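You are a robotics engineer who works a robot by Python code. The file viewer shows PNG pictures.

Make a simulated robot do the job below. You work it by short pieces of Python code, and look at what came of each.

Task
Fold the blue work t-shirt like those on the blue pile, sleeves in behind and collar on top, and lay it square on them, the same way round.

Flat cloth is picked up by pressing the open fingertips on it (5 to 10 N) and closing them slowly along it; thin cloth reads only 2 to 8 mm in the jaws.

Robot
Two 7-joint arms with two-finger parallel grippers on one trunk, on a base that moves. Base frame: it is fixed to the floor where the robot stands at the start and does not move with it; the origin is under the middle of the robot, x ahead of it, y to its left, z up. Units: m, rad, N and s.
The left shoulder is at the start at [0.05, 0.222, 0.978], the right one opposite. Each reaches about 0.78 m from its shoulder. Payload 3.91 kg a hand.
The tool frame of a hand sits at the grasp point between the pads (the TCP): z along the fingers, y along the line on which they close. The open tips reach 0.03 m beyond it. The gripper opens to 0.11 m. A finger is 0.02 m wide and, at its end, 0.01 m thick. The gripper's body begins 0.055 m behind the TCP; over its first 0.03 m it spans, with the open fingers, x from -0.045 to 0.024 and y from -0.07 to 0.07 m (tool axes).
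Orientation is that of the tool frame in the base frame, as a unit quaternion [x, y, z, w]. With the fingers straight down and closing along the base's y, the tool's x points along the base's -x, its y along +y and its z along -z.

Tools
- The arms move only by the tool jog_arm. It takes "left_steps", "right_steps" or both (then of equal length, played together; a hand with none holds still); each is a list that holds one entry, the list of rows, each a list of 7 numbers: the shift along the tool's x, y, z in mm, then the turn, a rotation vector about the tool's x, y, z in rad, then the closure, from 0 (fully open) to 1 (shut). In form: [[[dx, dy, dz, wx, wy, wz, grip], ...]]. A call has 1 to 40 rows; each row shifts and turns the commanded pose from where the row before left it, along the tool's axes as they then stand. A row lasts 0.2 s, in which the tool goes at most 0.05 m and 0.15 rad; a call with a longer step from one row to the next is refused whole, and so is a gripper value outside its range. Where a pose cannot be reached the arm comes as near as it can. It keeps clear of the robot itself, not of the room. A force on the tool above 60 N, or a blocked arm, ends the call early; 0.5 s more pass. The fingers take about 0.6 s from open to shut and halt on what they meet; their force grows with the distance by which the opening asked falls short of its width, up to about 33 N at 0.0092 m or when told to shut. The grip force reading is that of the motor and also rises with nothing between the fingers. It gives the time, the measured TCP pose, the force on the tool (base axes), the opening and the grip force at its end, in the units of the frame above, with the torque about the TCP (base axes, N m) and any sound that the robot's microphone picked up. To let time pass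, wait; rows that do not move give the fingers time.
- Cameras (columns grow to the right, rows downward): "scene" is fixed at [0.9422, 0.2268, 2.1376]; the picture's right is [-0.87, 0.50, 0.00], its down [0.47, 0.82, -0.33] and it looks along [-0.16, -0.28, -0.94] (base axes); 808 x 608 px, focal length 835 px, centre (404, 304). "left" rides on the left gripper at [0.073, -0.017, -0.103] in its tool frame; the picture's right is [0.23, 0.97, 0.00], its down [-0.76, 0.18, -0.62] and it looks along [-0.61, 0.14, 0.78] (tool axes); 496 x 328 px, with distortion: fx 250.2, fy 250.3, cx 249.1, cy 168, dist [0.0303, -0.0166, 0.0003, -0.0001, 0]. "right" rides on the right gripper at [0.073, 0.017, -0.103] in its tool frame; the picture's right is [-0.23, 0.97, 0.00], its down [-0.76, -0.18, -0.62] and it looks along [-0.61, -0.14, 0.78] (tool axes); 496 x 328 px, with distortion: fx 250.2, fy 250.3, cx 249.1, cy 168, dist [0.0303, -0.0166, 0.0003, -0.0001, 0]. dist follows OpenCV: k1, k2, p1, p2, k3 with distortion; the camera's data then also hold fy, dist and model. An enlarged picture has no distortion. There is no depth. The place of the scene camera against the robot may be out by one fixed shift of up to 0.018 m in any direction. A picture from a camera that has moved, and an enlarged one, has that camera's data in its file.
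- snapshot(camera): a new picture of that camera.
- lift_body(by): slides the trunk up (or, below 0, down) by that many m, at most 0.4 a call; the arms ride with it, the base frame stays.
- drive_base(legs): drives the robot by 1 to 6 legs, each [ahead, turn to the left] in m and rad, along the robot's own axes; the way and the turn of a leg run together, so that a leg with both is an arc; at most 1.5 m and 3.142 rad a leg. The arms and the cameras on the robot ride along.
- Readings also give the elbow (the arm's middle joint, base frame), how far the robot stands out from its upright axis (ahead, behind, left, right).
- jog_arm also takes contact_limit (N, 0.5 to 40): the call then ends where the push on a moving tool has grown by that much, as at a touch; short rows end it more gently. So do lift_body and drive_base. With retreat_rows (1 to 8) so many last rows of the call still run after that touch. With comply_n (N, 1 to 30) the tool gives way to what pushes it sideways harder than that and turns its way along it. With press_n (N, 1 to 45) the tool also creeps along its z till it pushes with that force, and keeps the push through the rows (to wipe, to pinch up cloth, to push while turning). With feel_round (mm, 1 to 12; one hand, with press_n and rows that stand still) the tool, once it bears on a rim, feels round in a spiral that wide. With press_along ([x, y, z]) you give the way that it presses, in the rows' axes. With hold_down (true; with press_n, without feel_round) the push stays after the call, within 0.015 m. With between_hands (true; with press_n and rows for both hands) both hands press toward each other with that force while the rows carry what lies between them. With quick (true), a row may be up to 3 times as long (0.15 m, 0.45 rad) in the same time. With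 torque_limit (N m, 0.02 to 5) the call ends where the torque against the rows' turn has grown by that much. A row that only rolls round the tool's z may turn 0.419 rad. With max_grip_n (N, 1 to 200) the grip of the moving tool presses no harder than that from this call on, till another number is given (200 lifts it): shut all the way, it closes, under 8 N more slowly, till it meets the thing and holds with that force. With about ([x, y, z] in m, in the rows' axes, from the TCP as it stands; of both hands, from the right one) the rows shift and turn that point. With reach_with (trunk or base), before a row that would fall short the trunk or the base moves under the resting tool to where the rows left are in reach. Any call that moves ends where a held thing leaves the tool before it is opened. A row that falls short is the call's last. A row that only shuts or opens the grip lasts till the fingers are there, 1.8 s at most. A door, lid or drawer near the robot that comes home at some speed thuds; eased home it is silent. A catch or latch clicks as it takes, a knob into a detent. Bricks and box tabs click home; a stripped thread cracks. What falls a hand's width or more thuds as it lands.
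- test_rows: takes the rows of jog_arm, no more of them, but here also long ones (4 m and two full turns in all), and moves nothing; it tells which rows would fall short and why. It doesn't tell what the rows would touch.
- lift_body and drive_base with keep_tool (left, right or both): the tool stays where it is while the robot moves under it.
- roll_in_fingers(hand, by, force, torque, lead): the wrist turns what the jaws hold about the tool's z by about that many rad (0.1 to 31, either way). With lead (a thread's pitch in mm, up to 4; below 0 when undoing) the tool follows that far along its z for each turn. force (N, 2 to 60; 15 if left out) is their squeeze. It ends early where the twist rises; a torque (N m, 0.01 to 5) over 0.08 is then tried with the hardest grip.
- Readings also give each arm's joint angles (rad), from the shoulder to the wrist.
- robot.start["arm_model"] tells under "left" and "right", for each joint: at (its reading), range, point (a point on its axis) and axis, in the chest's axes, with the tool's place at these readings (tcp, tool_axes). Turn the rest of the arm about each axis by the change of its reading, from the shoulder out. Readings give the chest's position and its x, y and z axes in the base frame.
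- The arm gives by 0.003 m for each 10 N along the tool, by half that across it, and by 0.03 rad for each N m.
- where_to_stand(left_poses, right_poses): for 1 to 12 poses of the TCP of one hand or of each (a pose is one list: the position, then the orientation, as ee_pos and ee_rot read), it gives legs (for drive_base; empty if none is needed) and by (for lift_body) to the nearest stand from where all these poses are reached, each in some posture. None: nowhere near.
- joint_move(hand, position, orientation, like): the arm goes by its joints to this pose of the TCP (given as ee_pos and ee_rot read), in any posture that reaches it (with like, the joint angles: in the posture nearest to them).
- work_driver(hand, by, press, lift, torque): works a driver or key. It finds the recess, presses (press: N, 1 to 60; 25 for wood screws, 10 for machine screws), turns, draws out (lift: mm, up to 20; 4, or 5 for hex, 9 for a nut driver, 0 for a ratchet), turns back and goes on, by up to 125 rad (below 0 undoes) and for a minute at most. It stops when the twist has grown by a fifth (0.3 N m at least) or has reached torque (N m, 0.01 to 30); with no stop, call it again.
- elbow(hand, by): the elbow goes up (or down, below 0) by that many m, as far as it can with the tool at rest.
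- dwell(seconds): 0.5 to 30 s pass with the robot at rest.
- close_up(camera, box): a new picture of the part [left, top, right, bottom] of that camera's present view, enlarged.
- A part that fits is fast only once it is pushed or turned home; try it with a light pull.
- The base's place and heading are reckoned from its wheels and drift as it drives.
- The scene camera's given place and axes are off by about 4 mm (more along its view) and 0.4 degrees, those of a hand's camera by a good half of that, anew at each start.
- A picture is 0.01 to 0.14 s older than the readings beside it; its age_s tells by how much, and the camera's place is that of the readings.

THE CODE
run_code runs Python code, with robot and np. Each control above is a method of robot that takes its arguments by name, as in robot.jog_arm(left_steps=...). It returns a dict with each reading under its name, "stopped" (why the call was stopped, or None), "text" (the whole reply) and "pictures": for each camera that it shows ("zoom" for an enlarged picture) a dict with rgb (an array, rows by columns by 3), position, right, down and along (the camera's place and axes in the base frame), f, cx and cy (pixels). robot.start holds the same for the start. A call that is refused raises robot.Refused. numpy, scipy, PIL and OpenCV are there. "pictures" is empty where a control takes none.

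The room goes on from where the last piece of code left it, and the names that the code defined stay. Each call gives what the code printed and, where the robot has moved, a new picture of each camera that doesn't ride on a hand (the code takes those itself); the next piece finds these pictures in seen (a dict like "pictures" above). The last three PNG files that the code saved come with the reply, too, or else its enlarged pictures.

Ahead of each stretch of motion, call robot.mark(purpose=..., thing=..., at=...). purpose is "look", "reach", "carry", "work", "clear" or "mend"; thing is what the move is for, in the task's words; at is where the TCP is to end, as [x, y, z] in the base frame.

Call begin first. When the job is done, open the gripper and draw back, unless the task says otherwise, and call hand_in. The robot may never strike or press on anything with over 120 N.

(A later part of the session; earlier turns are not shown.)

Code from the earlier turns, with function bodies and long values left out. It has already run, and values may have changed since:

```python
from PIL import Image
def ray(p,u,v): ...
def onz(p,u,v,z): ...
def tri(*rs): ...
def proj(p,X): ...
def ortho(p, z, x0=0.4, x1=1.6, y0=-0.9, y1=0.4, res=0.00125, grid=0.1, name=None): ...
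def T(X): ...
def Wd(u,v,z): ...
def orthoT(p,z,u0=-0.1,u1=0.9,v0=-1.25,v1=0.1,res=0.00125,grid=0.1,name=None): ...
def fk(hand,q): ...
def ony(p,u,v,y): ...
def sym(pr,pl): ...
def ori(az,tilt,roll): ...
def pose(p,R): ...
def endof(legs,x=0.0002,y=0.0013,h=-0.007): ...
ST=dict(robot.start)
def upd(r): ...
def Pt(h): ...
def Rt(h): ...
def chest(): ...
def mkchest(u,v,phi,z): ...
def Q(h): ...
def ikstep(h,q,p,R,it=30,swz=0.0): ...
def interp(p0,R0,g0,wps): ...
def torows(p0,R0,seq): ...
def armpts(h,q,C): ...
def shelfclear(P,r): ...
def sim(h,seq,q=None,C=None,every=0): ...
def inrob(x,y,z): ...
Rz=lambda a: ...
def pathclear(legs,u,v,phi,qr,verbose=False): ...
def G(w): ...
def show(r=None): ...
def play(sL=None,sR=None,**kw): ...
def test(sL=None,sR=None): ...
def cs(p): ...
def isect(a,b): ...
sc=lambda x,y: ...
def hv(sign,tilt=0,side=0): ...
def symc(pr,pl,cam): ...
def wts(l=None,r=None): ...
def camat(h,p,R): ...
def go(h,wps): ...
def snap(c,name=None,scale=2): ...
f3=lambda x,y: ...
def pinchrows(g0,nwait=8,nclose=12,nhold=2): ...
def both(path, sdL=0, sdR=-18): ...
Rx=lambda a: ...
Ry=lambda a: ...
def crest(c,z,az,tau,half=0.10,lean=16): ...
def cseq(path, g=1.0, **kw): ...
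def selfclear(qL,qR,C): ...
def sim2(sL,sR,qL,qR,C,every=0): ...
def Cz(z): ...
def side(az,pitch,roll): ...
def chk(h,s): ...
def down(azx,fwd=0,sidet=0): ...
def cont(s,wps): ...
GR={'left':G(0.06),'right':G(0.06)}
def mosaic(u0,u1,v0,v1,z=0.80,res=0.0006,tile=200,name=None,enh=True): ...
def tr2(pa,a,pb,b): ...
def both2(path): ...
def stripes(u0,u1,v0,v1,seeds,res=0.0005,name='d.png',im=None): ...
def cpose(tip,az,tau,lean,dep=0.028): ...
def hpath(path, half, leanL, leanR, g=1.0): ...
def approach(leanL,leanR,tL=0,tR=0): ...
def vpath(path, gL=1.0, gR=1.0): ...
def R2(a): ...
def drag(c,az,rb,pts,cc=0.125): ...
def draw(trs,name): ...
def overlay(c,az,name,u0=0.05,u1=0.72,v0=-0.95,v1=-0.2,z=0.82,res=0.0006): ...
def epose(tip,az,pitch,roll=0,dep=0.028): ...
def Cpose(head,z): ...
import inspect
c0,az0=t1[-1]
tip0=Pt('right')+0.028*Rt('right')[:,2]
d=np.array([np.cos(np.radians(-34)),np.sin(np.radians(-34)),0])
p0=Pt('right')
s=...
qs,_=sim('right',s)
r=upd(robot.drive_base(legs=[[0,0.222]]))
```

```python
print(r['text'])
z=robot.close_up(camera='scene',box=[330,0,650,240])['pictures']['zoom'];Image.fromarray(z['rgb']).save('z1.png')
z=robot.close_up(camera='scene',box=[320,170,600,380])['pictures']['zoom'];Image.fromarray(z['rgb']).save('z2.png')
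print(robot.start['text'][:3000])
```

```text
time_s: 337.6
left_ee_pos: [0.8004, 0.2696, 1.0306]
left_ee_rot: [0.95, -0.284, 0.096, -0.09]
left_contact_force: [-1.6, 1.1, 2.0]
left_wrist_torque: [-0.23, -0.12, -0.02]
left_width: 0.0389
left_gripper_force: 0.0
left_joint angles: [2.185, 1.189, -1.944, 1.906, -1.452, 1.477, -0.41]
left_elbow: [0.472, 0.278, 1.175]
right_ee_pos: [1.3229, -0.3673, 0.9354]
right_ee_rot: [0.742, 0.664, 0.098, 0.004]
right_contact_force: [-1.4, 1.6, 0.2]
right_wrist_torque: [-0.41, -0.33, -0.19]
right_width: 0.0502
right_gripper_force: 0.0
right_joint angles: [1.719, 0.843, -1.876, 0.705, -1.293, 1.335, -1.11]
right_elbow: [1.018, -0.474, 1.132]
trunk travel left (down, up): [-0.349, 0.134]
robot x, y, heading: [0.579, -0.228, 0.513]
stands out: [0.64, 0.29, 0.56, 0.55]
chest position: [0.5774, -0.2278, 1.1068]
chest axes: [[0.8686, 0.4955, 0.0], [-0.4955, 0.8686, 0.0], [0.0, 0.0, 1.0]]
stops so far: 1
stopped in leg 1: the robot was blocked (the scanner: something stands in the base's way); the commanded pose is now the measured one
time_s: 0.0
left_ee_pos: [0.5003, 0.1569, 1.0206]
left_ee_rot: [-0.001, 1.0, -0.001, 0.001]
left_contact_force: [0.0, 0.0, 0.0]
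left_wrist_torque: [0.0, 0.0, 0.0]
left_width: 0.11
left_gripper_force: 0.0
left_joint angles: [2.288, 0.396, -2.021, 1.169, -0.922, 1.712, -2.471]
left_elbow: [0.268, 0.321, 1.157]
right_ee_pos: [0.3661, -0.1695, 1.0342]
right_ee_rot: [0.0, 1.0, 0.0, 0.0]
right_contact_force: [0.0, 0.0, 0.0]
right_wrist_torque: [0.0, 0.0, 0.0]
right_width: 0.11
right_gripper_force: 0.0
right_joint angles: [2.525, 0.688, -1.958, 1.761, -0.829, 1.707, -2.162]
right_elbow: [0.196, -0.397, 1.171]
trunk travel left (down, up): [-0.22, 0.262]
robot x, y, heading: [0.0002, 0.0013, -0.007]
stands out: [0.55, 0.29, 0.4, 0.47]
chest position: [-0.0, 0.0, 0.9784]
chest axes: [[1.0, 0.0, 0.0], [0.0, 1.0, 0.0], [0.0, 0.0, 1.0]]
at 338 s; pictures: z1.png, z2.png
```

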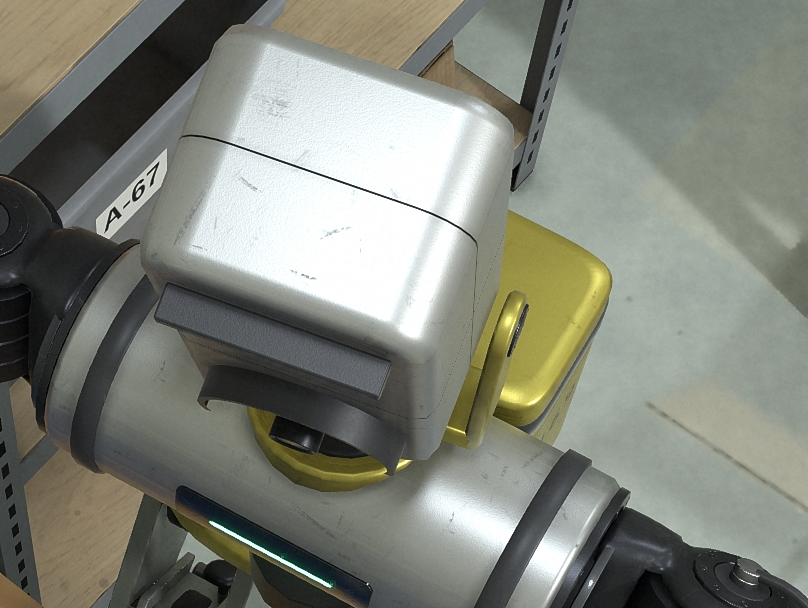

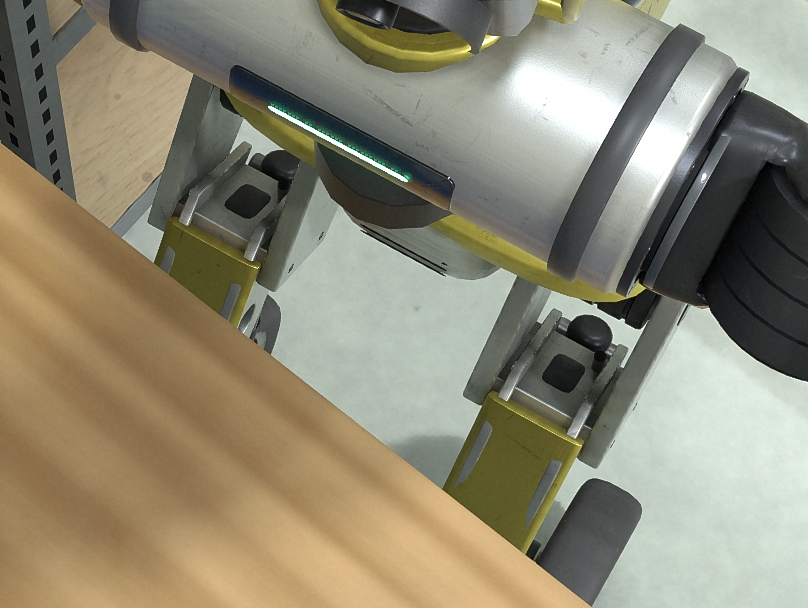

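```python
def path_test(z,tipf,azf,pitchf,rollf=8,tip0=(0.35,-0.775,0.81),pitch0=60,verbose=0):
    C1=Cpose(9.3,z)
    p1=Pt('right')+[0,0,z-1.107];R1=Rt('right')
    tip=np.array(tip0)
    pa,Ra=epose(tip+[0,0,0.07],-34,pitch0,8);pb,Rb=epose(tip,-34,pitch0,8)
    s2=interp(p1,R1,G(0.05),[(pa,Ra,G(0.07),14),(pb,Rb,None,4)])
    q2,w=sim('right',s2,Q('right'),C1,every=verbose)
    tipf=np.array(tipf);wp=[]
    for f in (0.25,0.5,0.75,1):
        t=tip+(tipf-tip)*f;t[2]=0.86 if f<1 else tipf[2]
        p,R=epose(t,-34+(azf+34)*f,pitch0+(pitchf-pitch0)*min(1,f*1.2),8+(rollf-8)*f);wp.append((p,R,1,5))
    s3=cont(s2,wp)
    q3,w3=sim('right',s3,q2[-1],C1,every=verbose)
    return w,w3,q3[-1].round(2)
for z in (0.96,1.0,1.04):
  for azf,pf in [(-24,34),(-24,25),(-30,30),(-35,30),(-15,25)]:
    print(z,azf,pf,*path_test(z,(0.562,-1.066,0.852),azf,pf))
```

```text
0.96 -24 34 [0.    0.    0.047 0.081] [0.006 0.008 0.047 0.081] [ 1.62  1.   -1.74  0.14 -0.95  0.69 -0.44]
0.96 -24 25 [0.    0.    0.047 0.081] [0.    0.001 0.047 0.08 ] [ 1.63  1.18 -1.82  0.51 -0.99  0.39 -0.29]
0.96 -30 30 [0.    0.    0.047 0.081] [0.    0.    0.047 0.081] [ 1.69  1.13 -1.89  0.48 -1.25  0.47  0.04]
0.96 -35 30 [0.    0.    0.047 0.081] [0.    0.    0.048 0.081] [ 1.73  1.13 -1.96  0.55 -1.51  0.46  0.37]
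0.96 -15 25 [0.    0.    0.047 0.081] [0.004 0.006 0.047 0.079] [ 1.53  1.05 -1.68  0.14 -0.55  0.66 -0.87]
1.0 -24 34 [0.    0.    0.046 0.118] [0.006 0.008 0.046 0.118] [ 1.51  0.99 -1.72  0.14 -0.84  0.62 -0.5 ]
1.0 -24 25 [0.    0.    0.046 0.118] [0.    0.    0.045 0.093] [ 1.45  1.16 -1.69  0.46 -0.86  0.34 -0.43]
1.0 -30 30 [0.    0.    0.046 0.118] [0.    0.    0.046 0.11 ] [ 1.56  1.11 -1.86  0.45 -1.14  0.39 -0.03]
1.0 -35 30 [0.    0.    0.046 0.118] [0.    0.    0.046 0.11 ] [ 1.62  1.11 -1.98  0.53 -1.42  0.36  0.37]
1.0 -15 25 [0.    0.    0.046 0.118] [0.007 0.009 0.044 0.093] [ 1.4   1.04 -1.59  0.14 -0.46  0.61 -0.96]
1.04 -24 34 [0.    0.    0.046 0.147] [0.01  0.008 0.046 0.121] [ 1.38  0.95 -1.6   0.06 -0.75  0.59 -0.61]
1.04 -24 25 [0.    0.    0.046 0.147] [0.    0.    0.045 0.093] [ 1.26  1.08 -1.43  0.33 -0.76  0.34 -0.65]
1.04 -30 30 [0.    0.    0.046 0.147] [0.    0.    0.046 0.11 ] [ 1.39  1.06 -1.73  0.35 -0.98  0.35 -0.2 ]
1.04 -35 30 [0.    0.    0.046 0.147] [0.    0.    0.046 0.11 ] [ 1.48  1.07 -1.94  0.45 -1.27  0.29  0.27]
1.04 -15 25 [0.    0.    0.046 0.147] [0.012 0.015 0.044 0.094] [ 1.26  1.07 -1.44  0.23 -0.45  0.52 -1.01]
at 338 s; pictures: none, as the robot has not moved
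```

```python
AZP=-42;PP=52
pv,Rv=epose((0.315,-0.835,0.875),AZP,PP,8)
dz=1.107-1.0
s=go('right',[(pv+[0,0,dz],Rv,G(0.07),16)])
print(chk('right',s));qs,w=sim('right',s,every=4);print(w)
C1=Cpose(9.3,1.0)
tip=np.array([0.35,-0.775,0.81])
pb,Rb=epose(tip,AZP,PP,8)
s2=interp(pv,Rv,G(0.07),[(pb+[0,0,0.04],Rb,None,4),(pb,Rb,None,3)])
q2,w=sim('right',s2,qs[-1],C1,every=4);print(w)
wp=[]
for t,a,pt in [((0.41,-0.815,0.865),-38,48),((0.48,-0.87,0.87),-33,42),((0.545,-0.96,0.87),-28,36),((0.562,-1.066,0.865),-27,31),((0.562,-1.09,0.875),-28,28)]:
    p,R=epose(t,a,pt,8);wp.append((p,R,1,5))
s3=cont(s2,wp);q3,w=sim('right',s3,q2[-1],C1,every=5);print(w)
```

```text
(np.float64(15.2), np.float64(0.118), 16)
   3 [ 0.471 -0.787  0.953] q [ 1.89  1.22 -1.93  1.32 -1.49  1.19 -0.4 ] elb [ 0.12 -0.85  1.14] err 0.000 0.00
   7 [ 0.414 -0.8    0.97 ] q [ 2.    1.49 -1.93  1.71 -1.75  1.2   0.22] elb [ 0.05 -0.88  1.12] err 0.000 0.00
   11 [ 0.357 -0.813  0.987] q [ 2.05  1.71 -1.88  2.01 -1.98  1.33  0.78] elb [-0.01 -0.89  1.09] err 0.000 0.00
   15 [ 0.3   -0.826  1.004] q [ 2.09  1.87 -1.82  2.23 -2.12  1.53  1.26] elb [-0.05 -0.89  1.07] err 0.000 0.00
[0.    0.    0.008 0.201]
   3 [ 0.335 -0.766  0.872] q [ 2.03  1.63 -1.94  2.24 -2.19  1.49  1.55] elb [ 0.01 -0.89  0.99] err 0.000 0.00
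   6 [ 0.335 -0.766  0.832] q [ 1.96  1.63 -2.02  2.24 -2.29  1.39  1.63] elb [ 0.01 -0.89  0.99] err 0.000 0.00
[0.    0.    0.022 0.101]
   4 [ 0.393 -0.806  0.886] q [ 2.03  1.57 -1.95  1.99 -2.21  1.32  1.37] elb [ 0.03 -0.89  1.  ] err 0.000 0.00
   9 [ 0.461 -0.861  0.889] q [ 1.99  1.48 -1.98  1.67 -2.21  1.03  1.18] elb [ 0.06 -0.88  1.01] err 0.000 0.00
   14 [ 0.524 -0.951  0.886] q [ 1.9   1.33 -2.02  1.15 -1.95  0.62  0.8 ] elb [ 0.09 -0.86  1.02] err 0.000 0.00
   19 [ 0.54  -1.057  0.879] q [ 1.55  1.08 -1.72  0.34 -1.05  0.5  -0.26] elb [ 0.16 -0.82  0.99] err 0.000 0.00
   24 [ 0.539 -1.08   0.888] q [ 1.51  1.01 -1.61  0.14 -0.94  0.51 -0.46] elb [ 0.18 -0.8   0.99] err 0.006 0.01
[0.006 0.007 0.051 0.12 ]
at 338 s; pictures: none, as the robot has not moved
```

```python
for AZP,PP,tp in [(-42,52,(0.365,-0.785,0.875)),(-42,58,(0.365,-0.785,0.875)),(-36,58,(0.365,-0.785,0.875)),(-42,58,(0.375,-0.79,0.875))]:
    pv,Rv=epose(tp,AZP,PP,7)
    s=go('right',[(pv+[0,0,dz],Rv,G(0.07),14)])
    qs,w=sim('right',s);print(AZP,PP,chk('right',s),w,qs[-1].round(2))
    pb,Rb=epose((0.363,-0.78,0.803),AZP,PP,7)
    s2=interp(pv,Rv,G(0.07),[(pv,Rv,None,1),(pb,Rb,None,4)])
    q2,w=sim('right',s2,qs[-1],C1);print('   ',w,q2[-1].round(2))
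print([j['range'] for j in robot.start['arm_model']['right']['joints']] if 'joints' in robot.start['arm_model']['right'] else robot.start['arm_model']['right'].keys())
```

```text
-42 52 (np.float64(13.6), np.float64(0.135), 14) [0.    0.    0.055 0.24 ] [ 2.07  1.59 -1.9   2.15 -2.13  1.53  1.47]
    [0.    0.    0.054 0.123] [ 1.94  1.59 -2.04  2.17 -2.3   1.36  1.62]
-42 58 (np.float64(13.6), np.float64(0.134), 14) [0.    0.    0.056 0.242] [ 2.1   1.57 -1.89  2.07 -2.    1.54  1.4 ]
    [0.    0.    0.054 0.129] [ 1.98  1.59 -2.02  2.11 -2.15  1.36  1.53]
-36 58 (np.float64(13.6), np.float64(0.126), 14) [0.    0.    0.052 0.237] [ 2.1   1.61 -1.88  2.08 -1.98  1.49  1.27]
    [0.    0.    0.05  0.124] [ 1.98  1.63 -2.01  2.11 -2.13  1.3   1.39]
-42 58 (np.float64(12.9), np.float64(0.134), 14) [0.    0.    0.058 0.242] [ 2.1   1.55 -1.9   2.03 -2.    1.52  1.38]
    [0.    0.    0.055 0.129] [ 1.98  1.59 -2.02  2.11 -2.15  1.36  1.53]
dict_keys(['at', 'range', 'point', 'axis', 'slides', 'tcp', 'tool_axes'])
at 338 s; pictures: none, as the robot has not moved
```

```python
print(robot.start['arm_model']['right']['range'])
AZP,PP=-41,54
pv,Rv=epose((0.365,-0.785,0.875),AZP,PP,7)
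s=go('right',[(pv+[0,0,dz],Rv,G(0.07),14)])
qs,w=sim('right',s);print(w)
assert w[2]>0.04 and w[0]<0.002
robot.mark(purpose='reach',thing='blue work t-shirt',at=list(map(float,Wd(0.35,-0.77,0.83))))
r=play(sR=s);GR['right']=G(0.07)
pA=snap('right','r0.png')
if r['stopped'] is None:
    r=upd(robot.lift_body(by=-float(chest()[0][2]-1.0)));show(r)
pB=snap('right','r.png')
```

```text
[[-1.15192, 2.96706], [-0.40143, 2.56563], [-2.56563, 2.56563], [0.03491, 2.51327], [-2.86234, 2.86234], [-2.00713, 2.00713], [-3.00197, 3.00197]]
[0.    0.    0.054 0.24 ]
stopped: None
left [0.26   0.0049 1.0306] z [ 0.26  0.03 -0.97] x [ 0.58 -0.81  0.13] w 0.0389 gf 0.1 F [1.5 1.8 0.6] elb [-0.045  0.127  1.175] q [ 2.18  1.19 -1.94  1.91 -1.45  1.48 -0.41]
right [ 0.3501 -0.7759  1.0048] z [ 0.51 -0.31 -0.8 ] x [ 0.56 -0.59  0.58] w 0.0687 gf 0.0 F [0.5 0.3 2.5] elb [ 0.025 -0.887  1.108] q [ 1.97  1.59 -1.78  2.13 -2.08  1.52  1.43]
chest [-0.122 -0.384  1.107] 9.3 out [0.48, 0.29, 0.56, 0.58] t 340.7
stopped: None
left [0.2603 0.005  0.9244] z [ 0.26  0.03 -0.97] x [ 0.58 -0.81  0.13] w 0.0389 gf 0.0 F [1.5 3.  0. ] elb [-0.045  0.127  1.068] q [ 2.19  1.19 -1.95  1.91 -1.45  1.48 -0.41]
right [ 0.3508 -0.7761  0.8981] z [ 0.51 -0.31 -0.8 ] x [ 0.56 -0.58  0.58] w 0.0687 gf 0.1 F [-0.9  1.2  3.8] elb [ 0.026 -0.887  1.001] q [ 2.    1.59 -1.81  2.13 -2.08  1.52  1.43]
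chest [-0.122 -0.384  1.   ] 9.3 out [0.48, 0.29, 0.56, 0.58] t 342.5
at 342 s; pictures: scene, r0.png, r.png
```

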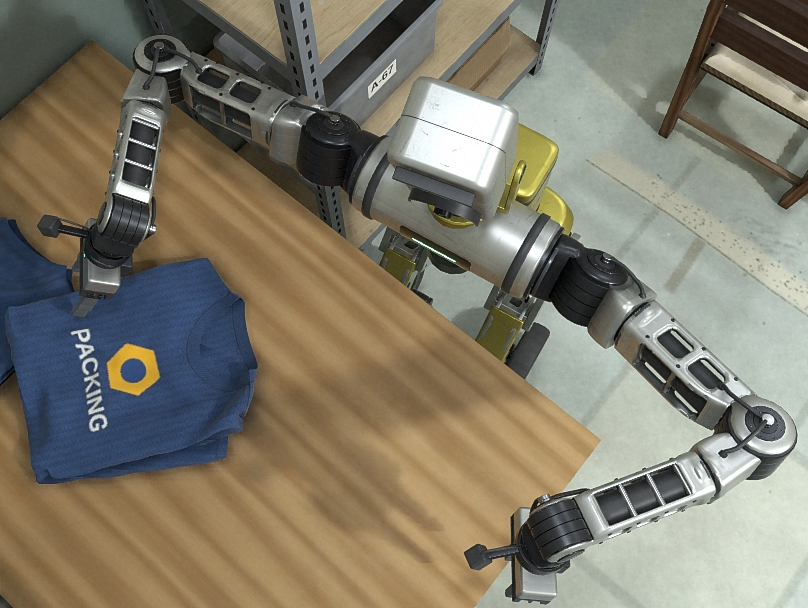

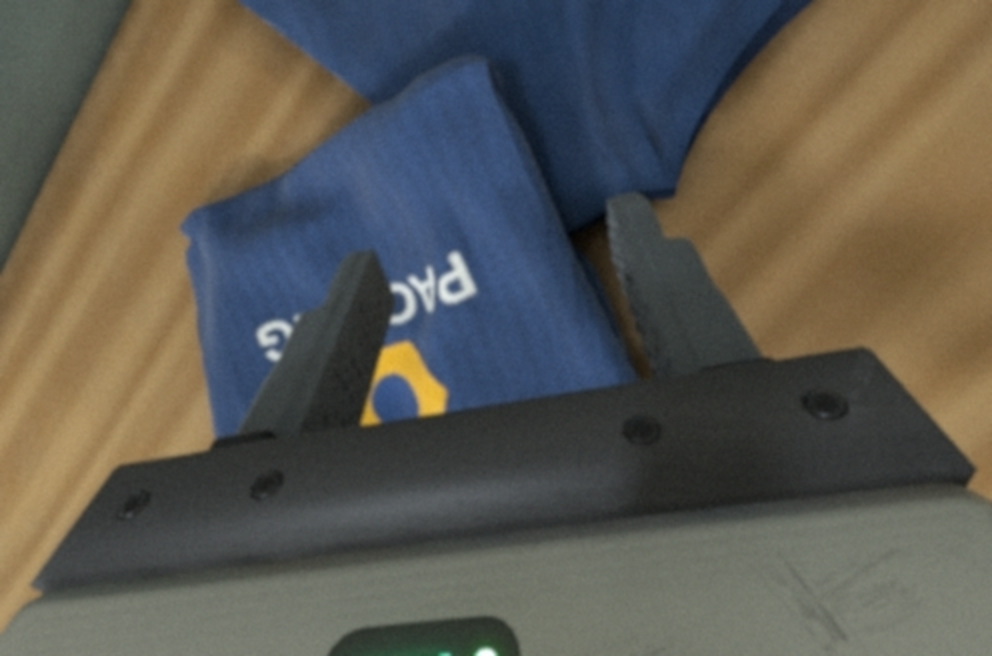

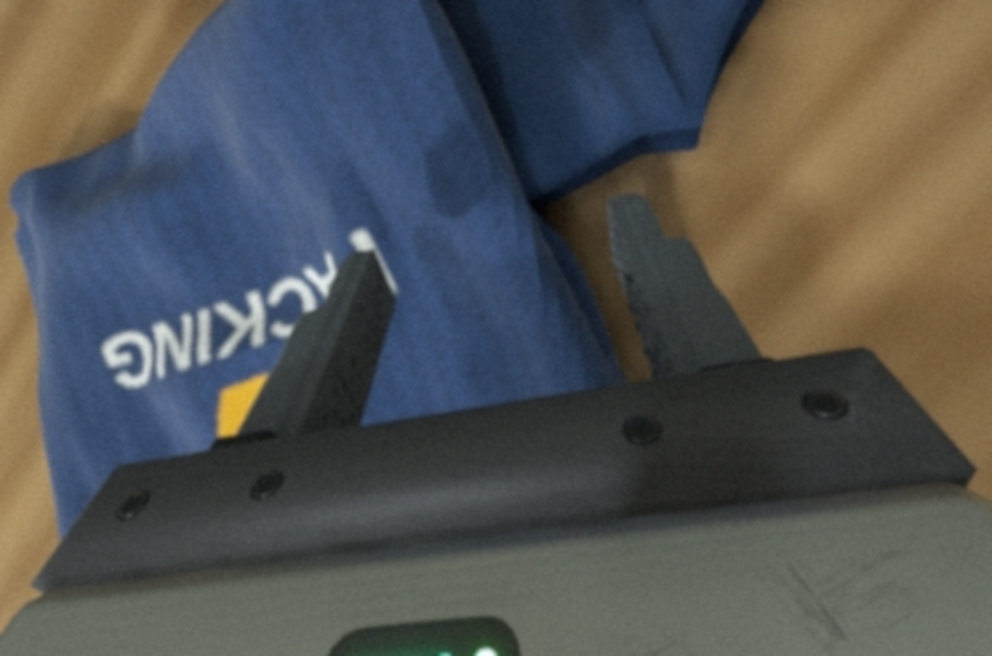

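```python
def enh(p,name,box=None,gain=2.0,scale=3):
    im=p['rgb'].astype(np.float32)
    if box: im=im[box[1]:box[3],box[0]:box[2]]
    im=(255*(im/255)**0.7*1.1).clip(0,255)
    Image.fromarray(im.astype(np.uint8)).resize((im.shape[1]*scale,im.shape[0]*scale),Image.LANCZOS).save(name)
# average a few frames against grain
def avg(c,n=6):
    ps=[snap(c) for _ in range(n)];p=dict(ps[0]);p['rgb']=np.mean([q['rgb'].astype(np.float32) for q in ps],0).round().astype(np.uint8);return p
pB=avg('right')
enh(pB,'e.png',box=[160,0,400,200],scale=4)
orthoT(pB,0.81,0.25,0.5,-0.92,-0.67,res=0.0003,grid=0.025,name='o1.png')
I=Image.open('o1.png');Image.fromarray((255*(np.array(I)/255)**0.7).astype(np.uint8)).save('o1.png')
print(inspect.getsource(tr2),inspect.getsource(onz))
```

```text
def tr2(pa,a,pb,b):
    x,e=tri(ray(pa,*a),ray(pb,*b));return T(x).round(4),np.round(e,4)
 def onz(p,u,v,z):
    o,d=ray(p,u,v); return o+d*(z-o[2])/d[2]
at 342 s; pictures: e.png, o1.png
```

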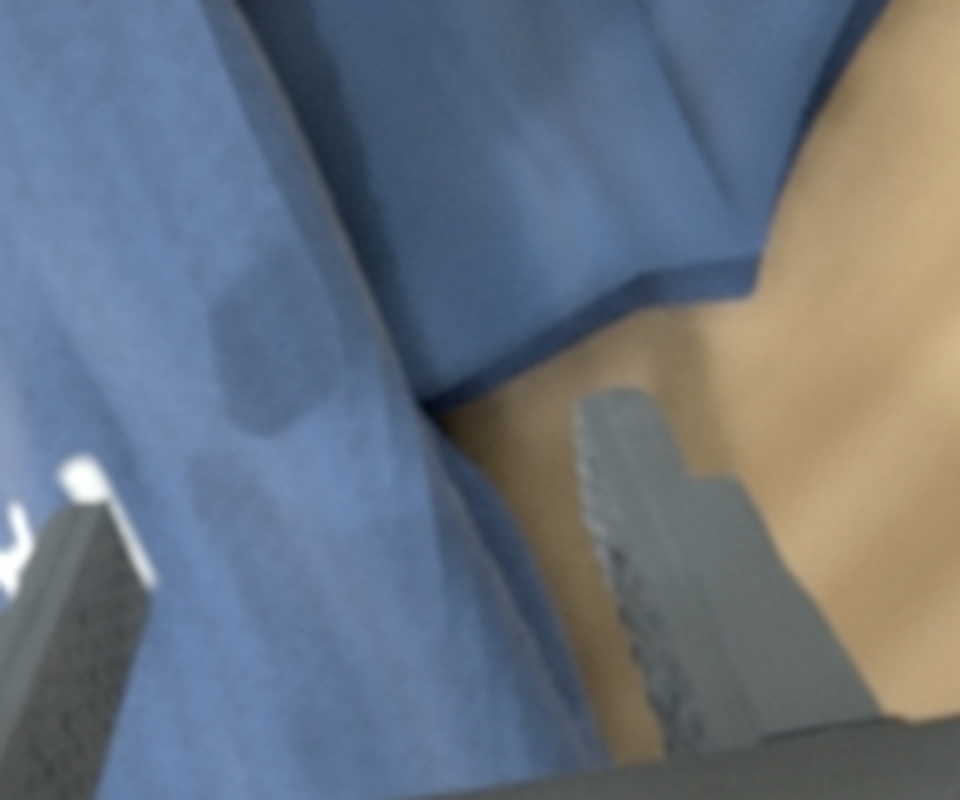

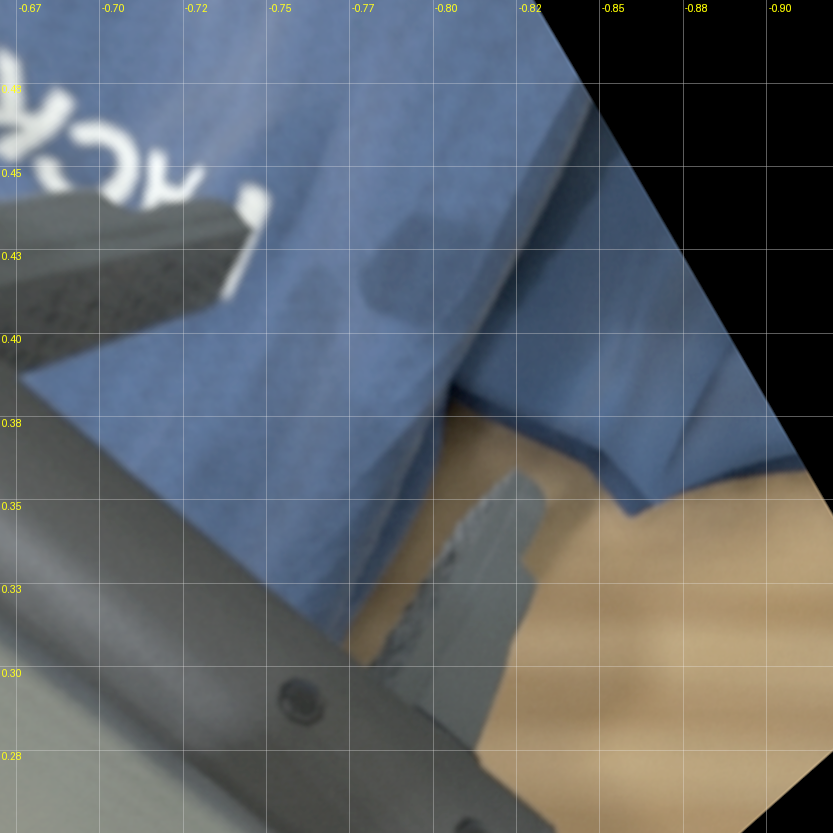

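```python
pb,Rb=epose((0.361,-0.783,0.816),AZP,PP,7)
s=go('right',[(pb+[0,0,0.015],Rb,G(0.062),3),(pb,Rb,None,2)])
print(chk('right',s),sim('right',s)[1])
r=play(sR=s);GR['right']=G(0.062)
dn=list(map(float,Rt('right').T@np.array([0,0,-1.])))
r=upd(robot.jog_arm(right_steps=[[[0,0,0,0,0,0,float(GR['right'])]]*8],press_n=9,press_along=dn));show(r)
print('tip',Pt('right')+0.028*Rt('right')[:,2])
pB=avg('right',3);enh(pB,'e.png',scale=2)
```

```text
(np.float64(14.9), np.float64(0.001), 5) [0.    0.    0.052 0.127]
stopped: None
left [0.26   0.0052 0.9238] z [ 0.26  0.03 -0.97] x [ 0.58 -0.81  0.13] w 0.0389 gf 0.1 F [ 1.6  2.9 -0.1] elb [-0.045  0.127  1.068] q [ 2.19  1.19 -1.95  1.91 -1.45  1.48 -0.41]
right [ 0.3464 -0.7743  0.8381] z [ 0.51 -0.31 -0.8 ] x [ 0.56 -0.58  0.59] w 0.0617 gf 0.6 F [-0.1  1.8  2.8] elb [ 0.018 -0.888  0.995] q [ 1.87  1.62 -1.9   2.16 -2.22  1.37  1.53]
chest [-0.122 -0.384  1.   ] 9.3 out [0.48, 0.29, 0.56, 0.58] t 344.0
stopped: None
left [0.2597 0.0054 0.9238] z [ 0.26  0.03 -0.97] x [ 0.58 -0.81  0.13] w 0.0389 gf 0.0 F [1.4 2.8 0.1] elb [-0.045  0.127  1.068] q [ 2.19  1.19 -1.95  1.91 -1.45  1.48 -0.41]
right [ 0.3464 -0.7739  0.8347] z [ 0.52 -0.31 -0.8 ] x [ 0.56 -0.59  0.59] w 0.0615 gf 0.1 F [-0.8  1.6  8.5] elb [ 0.018 -0.888  0.995] q [ 1.86  1.62 -1.9   2.17 -2.23  1.36  1.55]
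chest [-0.122 -0.384  1.   ] 9.3 out [0.48, 0.29, 0.56, 0.58] t 345.9
tip [ 0.36088636 -0.78251843  0.8123654 ]
at 346 s; pictures: scene, e.png
```

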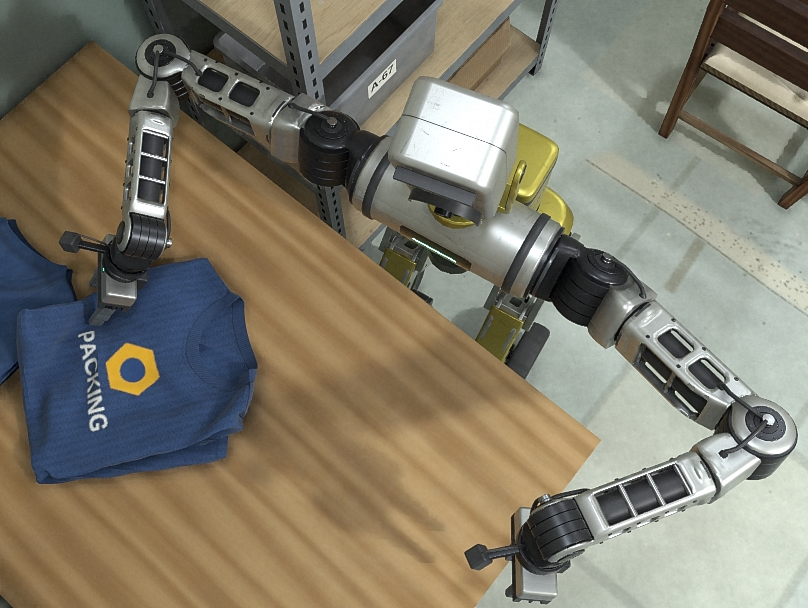

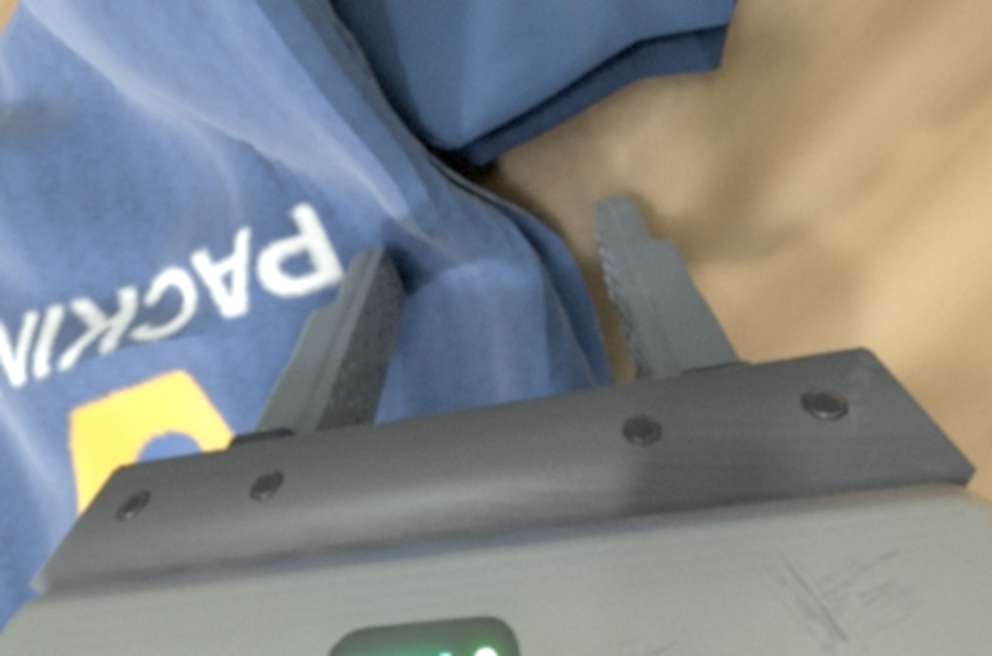

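```python
R_=Rt('right');tipc=Pt('right')+0.028*R_[:,2];Iin=tipc-(0.031+0.005)*R_[:,1]
def scoop(Iin,az,pitch,gaps,rolls,side=1):
    s=[]
    for g,ro in zip(gaps,rolls):
        _,R=epose((0,0,0),az,pitch,ro)
        s.append((Iin+side*(max(g,0.010)/2+0.005)*R[:,1]-0.028*R[:,2],R,min(1.0,G(g))))
    return s
gaps=[0.062,0.062,0.062]+list(np.linspace(0.062,0,14)[1:])+[0,0]
rolls=[9,11,11]+[min(16,np.degrees(np.arcsin(0.014/(max(g,0.02)+0.01)))) for g in gaps[3:]]
s=scoop(Iin,AZP,PP,gaps,rolls)
print(np.round(rolls,1),chk('right',s),sim('right',s,every=6)[1])
print(np.round(torows(Pt('right'),Rt('right'),s)[0],3))
print(ST['right_wrist_torque'])
```

```text
5 [ 0.35  -0.77   0.832] q [ 1.86  1.66 -1.91  2.17 -2.24  1.24  1.59] elb [ 0.   -0.89  0.99] err 0.000 0.00
   11 [ 0.359 -0.76   0.835] q [ 1.86  1.63 -1.91  2.17 -2.24  1.22  1.63] elb [ 0.01 -0.89  0.99] err 0.000 0.00
   17 [ 0.361 -0.757  0.836] q [ 1.86  1.62 -1.91  2.16 -2.23  1.23  1.64] elb [ 0.02 -0.89  1.  ] err 0.000 0.00
[ 9.  11.  11.  12.  13.  14.  15.3 16.  16.  16.  16.  16.  16.  16.
 16.  16.  16.  16. ] (np.float64(2.4), np.float64(0.035), 18) [0.    0.    0.046 0.123]
[[-0.403  0.53   0.698  0.019 -0.007  0.017  0.436]
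 [-0.747  0.769  1.028  0.028 -0.     0.021  0.436]
 [ 0.     0.     0.     0.     0.     0.     0.436]
 [-0.354 -1.987  0.487  0.014  0.     0.01   0.48 ]
 [-0.301 -2.02   0.414  0.013 -0.     0.01   0.523]
 [-0.325 -1.958  0.448  0.015  0.     0.011  0.566]
 [-0.355 -1.879  0.489  0.018  0.     0.013  0.61 ]
 [-0.164 -2.125  0.226  0.009 -0.     0.007  0.653]
 [-0.    -2.385  0.     0.     0.     0.     0.697]
 [ 0.    -2.385 -0.     0.     0.     0.     0.74 ]
 [-0.    -2.385  0.     0.     0.     0.     0.783]
 [-0.    -2.385  0.     0.     0.     0.     0.827]
 [ 0.    -2.385 -0.     0.     0.     0.     0.87 ]
 [-0.    -2.154  0.     0.     0.     0.     0.913]
 [ 0.     0.     0.     0.     0.     0.     0.957]
 [ 0.     0.     0.     0.     0.     0.     1.   ]
 [ 0.     0.     0.     0.     0.     0.     1.   ]
 [ 0.     0.     0.     0.     0.     0.     1.   ]]
[-0.06, 0.04, -0.17]
at 346 s; pictures: none, as the robot has not moved
```

```python
r=play(sR=s,press_n=10,press_along=dn,max_grip_n=28);GR['right']=1
print('tip',Pt('right')+0.028*Rt('right')[:,2],ST['right_wrist_torque'])
pB=avg('right',3);enh(pB,'e.png',scale=2)
overlay(c0,az0,'ov.png',u0=0.1,u1=0.70,v0=-1.0,v1=-0.4,z=0.82,res=0.0006)
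```

```text
stopped: None
left [0.2596 0.0054 0.9239] z [ 0.26  0.03 -0.97] x [ 0.58 -0.81  0.13] w 0.0389 gf 0.0 F [ 0.7  2.5 -0.4] elb [-0.045  0.127  1.068] q [ 2.19  1.19 -1.95  1.91 -1.45  1.48 -0.41]
right [ 0.3623 -0.7569  0.8359] z [ 0.59 -0.23 -0.78] x [ 0.5  -0.65  0.57] w 0.0058 gf 30.9 F [-1.9  0.1  9.7] elb [ 0.021 -0.887  0.996] q [ 1.84  1.61 -1.9   2.16 -2.24  1.24  1.65]
chest [-0.123 -0.384  1.   ] 9.3 out [0.48, 0.29, 0.56, 0.58] t 349.8
tip [ 0.37874096 -0.76316814  0.81413127] [-0.13, -0.15, -0.17]
at 354 s; pictures: scene, e.png, ov.png
```

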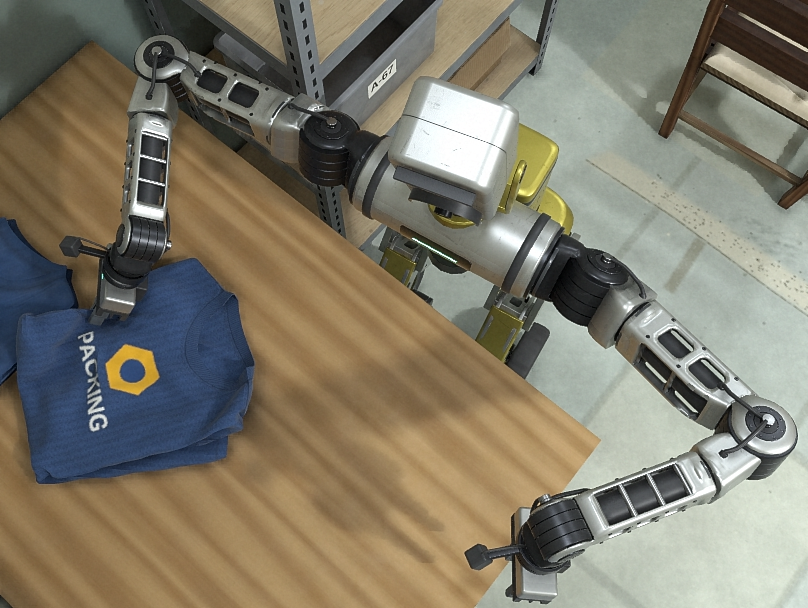

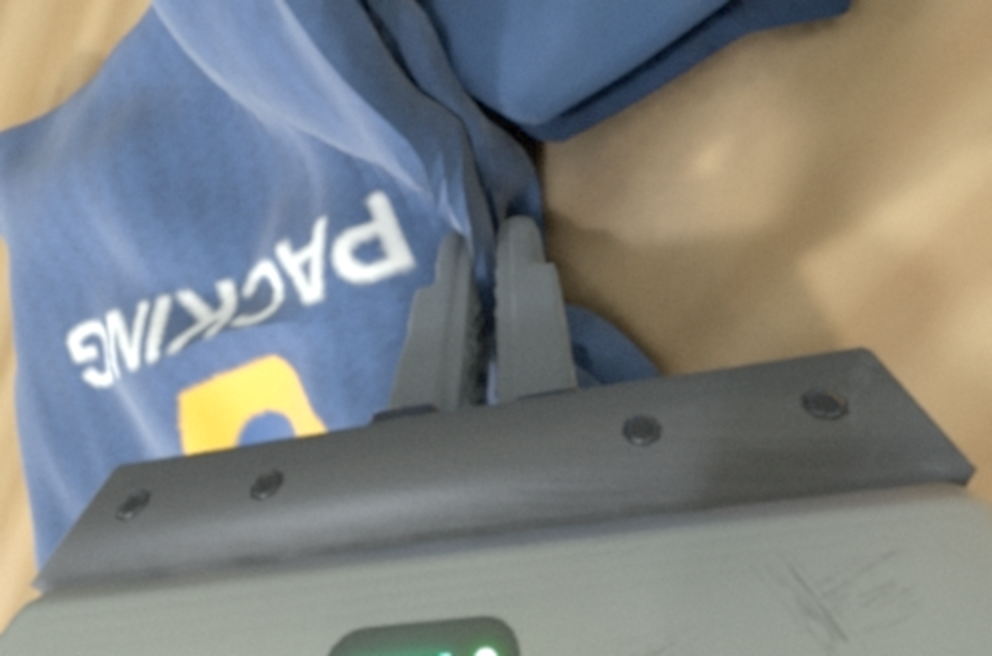

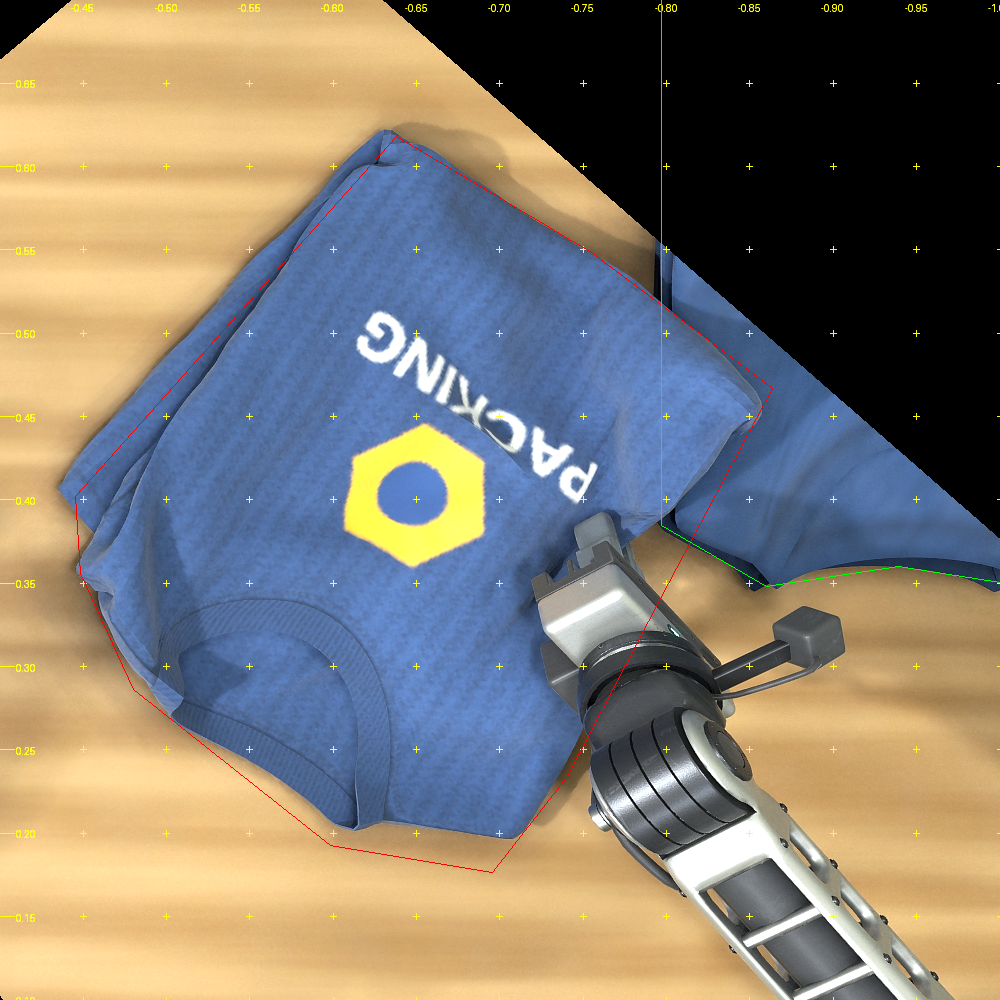

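```python
p1,R1=epose((0.385,-0.772,0.858),-39,51,9)
s=go('right',[(p1,R1,1,5)])
print(chk('right',s),sim('right',s)[1])
robot.mark(purpose='carry',thing='blue work t-shirt',at=list(map(float,Wd(0.54,-1.05,0.88))))
r=play(sR=s)
pB=avg('right',3);enh(pB,'e.png',scale=2)
z=robot.close_up(camera='scene',box=[0,220,200,370])['pictures']['zoom'];enh(z,'z1.png',scale=1)
```

```text
(np.float64(8.9), np.float64(0.025), 5) [0.    0.    0.053 0.13 ]
stopped: None
left [0.2601 0.0051 0.9239] z [ 0.26  0.03 -0.97] x [ 0.58 -0.81  0.13] w 0.0389 gf 0.1 F [-0.2  2.6 -0.2] elb [-0.045  0.127  1.068] q [ 2.19  1.19 -1.95  1.91 -1.45  1.48 -0.41]
right [ 0.3693 -0.7635  0.8758] z [ 0.56 -0.3  -0.77] x [ 0.55 -0.56  0.62] w 0.0056 gf 29.9 F [-1.3 -0.3  2.4] elb [ 0.036 -0.884  1.003] q [ 1.89  1.55 -1.81  2.12 -2.18  1.4   1.5 ]
chest [-0.122 -0.384  1.   ] 9.3 out [0.48, 0.29, 0.56, 0.58] t 355.2
at 355 s; pictures: scene, e.png, z1.png
```

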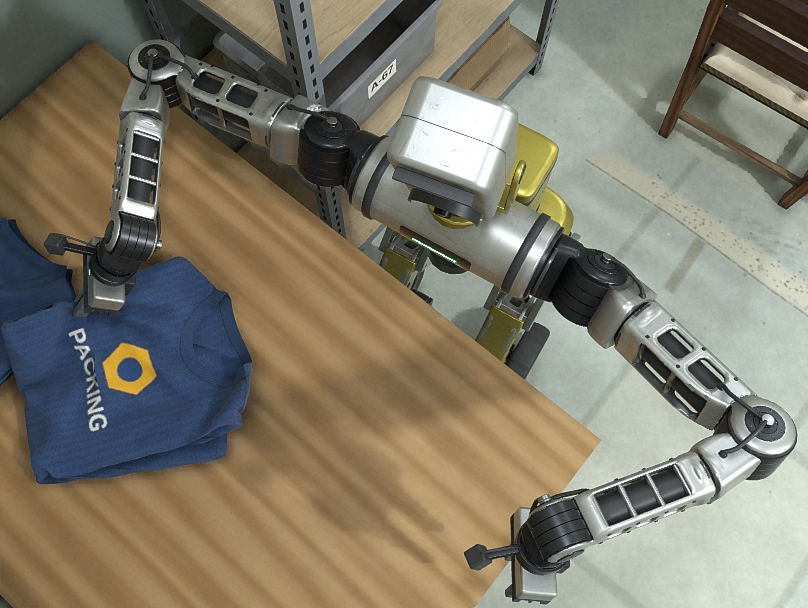

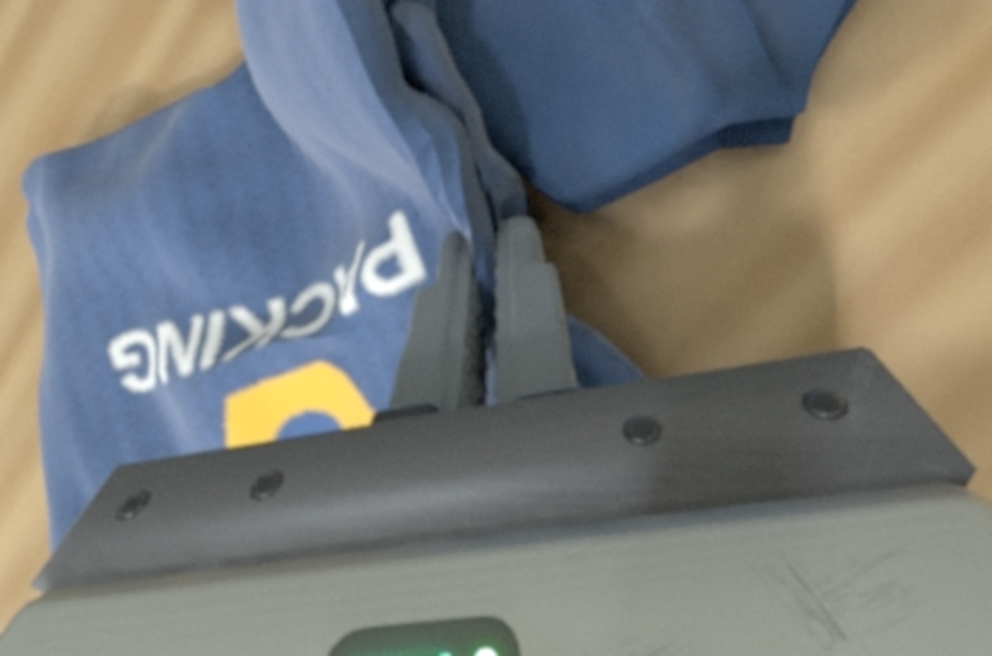

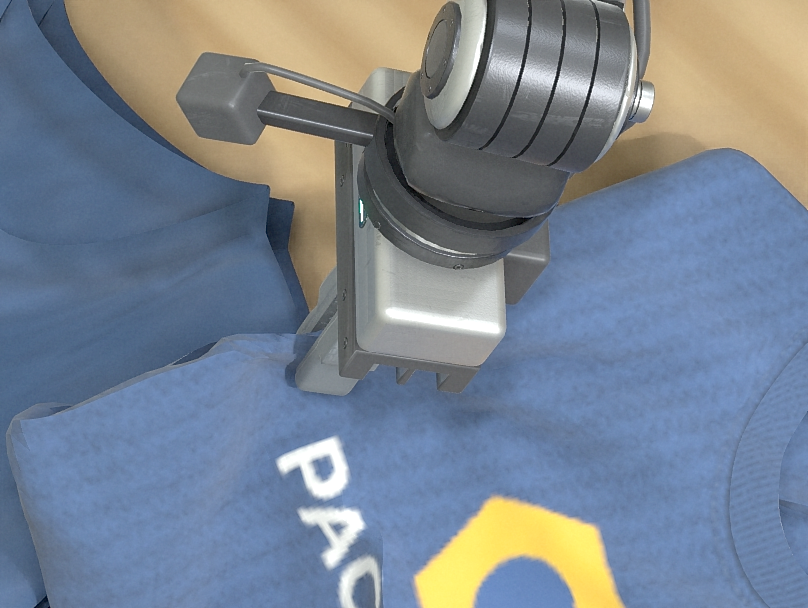

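```python
tipn=Pt('right')+0.028*Rt('right')[:,2];print(tipn)
cA=np.array([0.404,-0.657]);azA=-33.6
rb=R2(-azA)@(tipn[:2]-cA);print(rb)
def mk(wps,n=5):
    return go('right',[(*epose(t,a,pt,ro),1,n) for t,a,pt,ro in wps])
for z in (1.0,0.96):
  for af,pf in [(-27,30),(-33,30),(-36,28),(-33,24),(-38,22)]:
    for tf in [(0.585,-1.05,0.865),(0.595,-1.055,0.865),(0.59,-1.075,0.872)]:
        s=mk([((0.46,-0.83,0.87),-38,45,8),((0.54,-0.92,0.87),(af-38)/2,(45+pf)/2,8),(tf,af,pf,8)])
        if z!=1.0:
            qs,_=sim('right',[(Pt('right'),Rt('right'),1)]*3,None,Cpose(9.3,z));q0=qs[-1]
        else: q0=None
        qs,w=sim('right',s,q0,Cpose(9.3,z));print(z,af,pf,tf,w,qs[-1].round(2))
```

```text
[ 0.38497597 -0.77194791  0.85417087]
[ 0.04776568 -0.10627029]
1.0 -27 30 (0.585, -1.05, 0.865) [0.002 0.002 0.059 0.118] [ 1.49  0.94 -1.52  0.14 -1.13  0.52 -0.35]
1.0 -27 30 (0.595, -1.055, 0.865) [0.013 0.006 0.059 0.117] [ 1.48  0.97 -1.53  0.22 -1.18  0.49 -0.26]
1.0 -27 30 (0.59, -1.075, 0.872) [0.024 0.026 0.059 0.124] [ 1.52  1.08 -1.62  0.39 -1.24  0.46 -0.14]
1.0 -33 30 (0.585, -1.05, 0.865) [0.    0.    0.059 0.123] [ 1.53  1.01 -1.69  0.35 -1.43  0.45  0.15]
1.0 -33 30 (0.595, -1.055, 0.865) [0.007 0.007 0.059 0.118] [ 1.5   0.9  -1.58  0.14 -1.32  0.47 -0.07]
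1.0 -33 30 (0.59, -1.075, 0.872) [0.017 0.017 0.059 0.124] [ 1.53  1.02 -1.66  0.32 -1.39  0.45  0.07]
1.0 -36 28 (0.585, -1.05, 0.865) [0.    0.    0.059 0.116] [ 1.56  1.04 -1.8   0.47 -1.67  0.39  0.5 ]
1.0 -36 28 (0.595, -1.055, 0.865) [0.003 0.002 0.059 0.115] [ 1.49  0.88 -1.61  0.14 -1.41  0.42  0.09]
1.0 -36 28 (0.59, -1.075, 0.872) [0.01  0.009 0.059 0.118] [ 1.5   0.91 -1.6   0.14 -1.37  0.43  0.02]
1.0 -33 24 (0.585, -1.05, 0.865) [0.    0.    0.059 0.103] [ 1.57  1.09 -1.88  0.55 -1.7   0.28  0.57]
1.0 -33 24 (0.595, -1.055, 0.865) [0.    0.    0.059 0.103] [ 1.47  0.97 -1.68  0.29 -1.38  0.31  0.13]
1.0 -33 24 (0.59, -1.075, 0.872) [0.006 0.005 0.059 0.109] [ 1.46  0.93 -1.54  0.14 -1.23  0.36 -0.18]
1.0 -38 22 (0.585, -1.05, 0.865) [0.    0.    0.059 0.096] [ 1.58  1.09 -1.92  0.61 -2.18  0.32  1.13]
1.0 -38 22 (0.595, -1.055, 0.865) [0.    0.    0.059 0.096] [ 1.53  0.99 -1.89  0.41 -1.88  0.27  0.82]
1.0 -38 22 (0.59, -1.075, 0.872) [0.002 0.001 0.059 0.103] [ 1.46  0.9  -1.64  0.14 -1.45  0.29  0.18]
0.96 -27 30 (0.585, -1.05, 0.865) [0.001 0.001 0.061 0.095] [ 1.6   0.94 -1.52  0.14 -1.25  0.59 -0.29]
0.96 -27 30 (0.595, -1.055, 0.865) [0.011 0.013 0.061 0.095] [ 1.6   0.97 -1.56  0.22 -1.29  0.56 -0.21]
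0.96 -27 30 (0.59, -1.075, 0.872) [0.023 0.028 0.061 0.095] [ 1.62  1.08 -1.6   0.38 -1.35  0.54 -0.1 ]
0.96 -33 30 (0.585, -1.05, 0.865) [0.    0.    0.061 0.095] [ 1.63  1.02 -1.66  0.37 -1.53  0.53  0.17]
0.96 -33 30 (0.595, -1.055, 0.865) [0.007 0.007 0.061 0.095] [ 1.6   0.9  -1.57  0.14 -1.42  0.54 -0.04]
0.96 -33 30 (0.59, -1.075, 0.872) [0.016 0.018 0.061 0.095] [ 1.63  1.   -1.62  0.29 -1.47  0.53  0.06]
0.96 -36 28 (0.585, -1.05, 0.865) [0.    0.    0.061 0.095] [ 1.65  1.06 -1.74  0.49 -1.73  0.49  0.47]
0.96 -36 28 (0.595, -1.055, 0.865) [0.002 0.002 0.061 0.095] [ 1.59  0.88 -1.59  0.14 -1.51  0.49  0.1 ]
0.96 -36 28 (0.59, -1.075, 0.872) [0.01  0.01  0.061 0.095] [ 1.6   0.91 -1.58  0.14 -1.47  0.5   0.04]
0.96 -33 24 (0.585, -1.05, 0.865) [0.    0.    0.061 0.095] [ 1.65  1.12 -1.8   0.58 -1.76  0.38  0.52]
0.96 -33 24 (0.595, -1.055, 0.865) [0.    0.    0.061 0.092] [ 1.58  1.01 -1.68  0.36 -1.54  0.38  0.22]
0.96 -33 24 (0.59, -1.075, 0.872) [0.005 0.005 0.061 0.092] [ 1.57  0.93 -1.54  0.14 -1.34  0.43 -0.13]
0.96 -38 22 (0.585, -1.05, 0.865) [0.    0.    0.061 0.095] [ 1.66  1.11 -1.85  0.65 -2.13  0.41  0.96]
0.96 -38 22 (0.595, -1.055, 0.865) [0.    0.    0.061 0.095] [ 1.61  1.02 -1.81  0.47 -1.93  0.37  0.75]
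0.96 -38 22 (0.59, -1.075, 0.872) [0.    0.    0.061 0.089] [ 1.56  0.92 -1.63  0.17 -1.57  0.36  0.22]
at 355 s; pictures: none, as the robot has not moved
```

```python
for rbx in (rb,np.array([0.045,-0.125])):
  cc_=tipn[:2]-R2(azA)@rbx
  for pts in [[(0.585,-1.05)],[(0.46,-0.83),(0.54,-0.92),(0.585,-1.05)],[(0.48,-0.82),(0.57,-0.91),(0.585,-1.05)],[(0.50,-0.81),(0.585,-0.89),(0.585,-1.05)],[(0.43,-0.87),(0.50,-0.98),(0.585,-1.05)]]:
    tr=drag(cc_,azA,rbx,pts);print(rbx.round(3),pts,tr[-1][0].round(3),round(tr[-1][1],1),'max az',round(max(t[1] for t in tr),1))
```

```text
[ 0.048 -0.106] [(0.585, -1.05)] [ 0.538 -0.943] -0.4 max az -0.4
[ 0.048 -0.106] [(0.46, -0.83), (0.54, -0.92), (0.585, -1.05)] [ 0.545 -0.94 ] -4.3 max az -3.8
[ 0.048 -0.106] [(0.48, -0.82), (0.57, -0.91), (0.585, -1.05)] [ 0.551 -0.938] -7.4 max az 0.6
[ 0.048 -0.106] [(0.5, -0.81), (0.585, -0.89), (0.585, -1.05)] [ 0.556 -0.937] -9.6 max az 3.1
[ 0.048 -0.106] [(0.43, -0.87), (0.5, -0.98), (0.585, -1.05)] [ 0.533 -0.946] 2.6 max az 2.6
[ 0.045 -0.125] [(0.585, -1.05)] [ 0.534 -0.927] 2.7 max az 2.7
[ 0.045 -0.125] [(0.46, -0.83), (0.54, -0.92), (0.585, -1.05)] [ 0.543 -0.924] -1.3 max az -1.3
[ 0.045 -0.125] [(0.48, -0.82), (0.57, -0.91), (0.585, -1.05)] [ 0.55  -0.922] -4.3 max az 2.7
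[ 0.045 -0.125] [(0.5, -0.81), (0.585, -0.89), (0.585, -1.05)] [ 0.555 -0.921] -6.6 max az 5.1
[ 0.045 -0.125] [(0.43, -0.87), (0.5, -0.98), (0.585, -1.05)] [ 0.528 -0.93 ] 5.7 max az 5.7
at 355 s; pictures: none, as the robot has not moved
```

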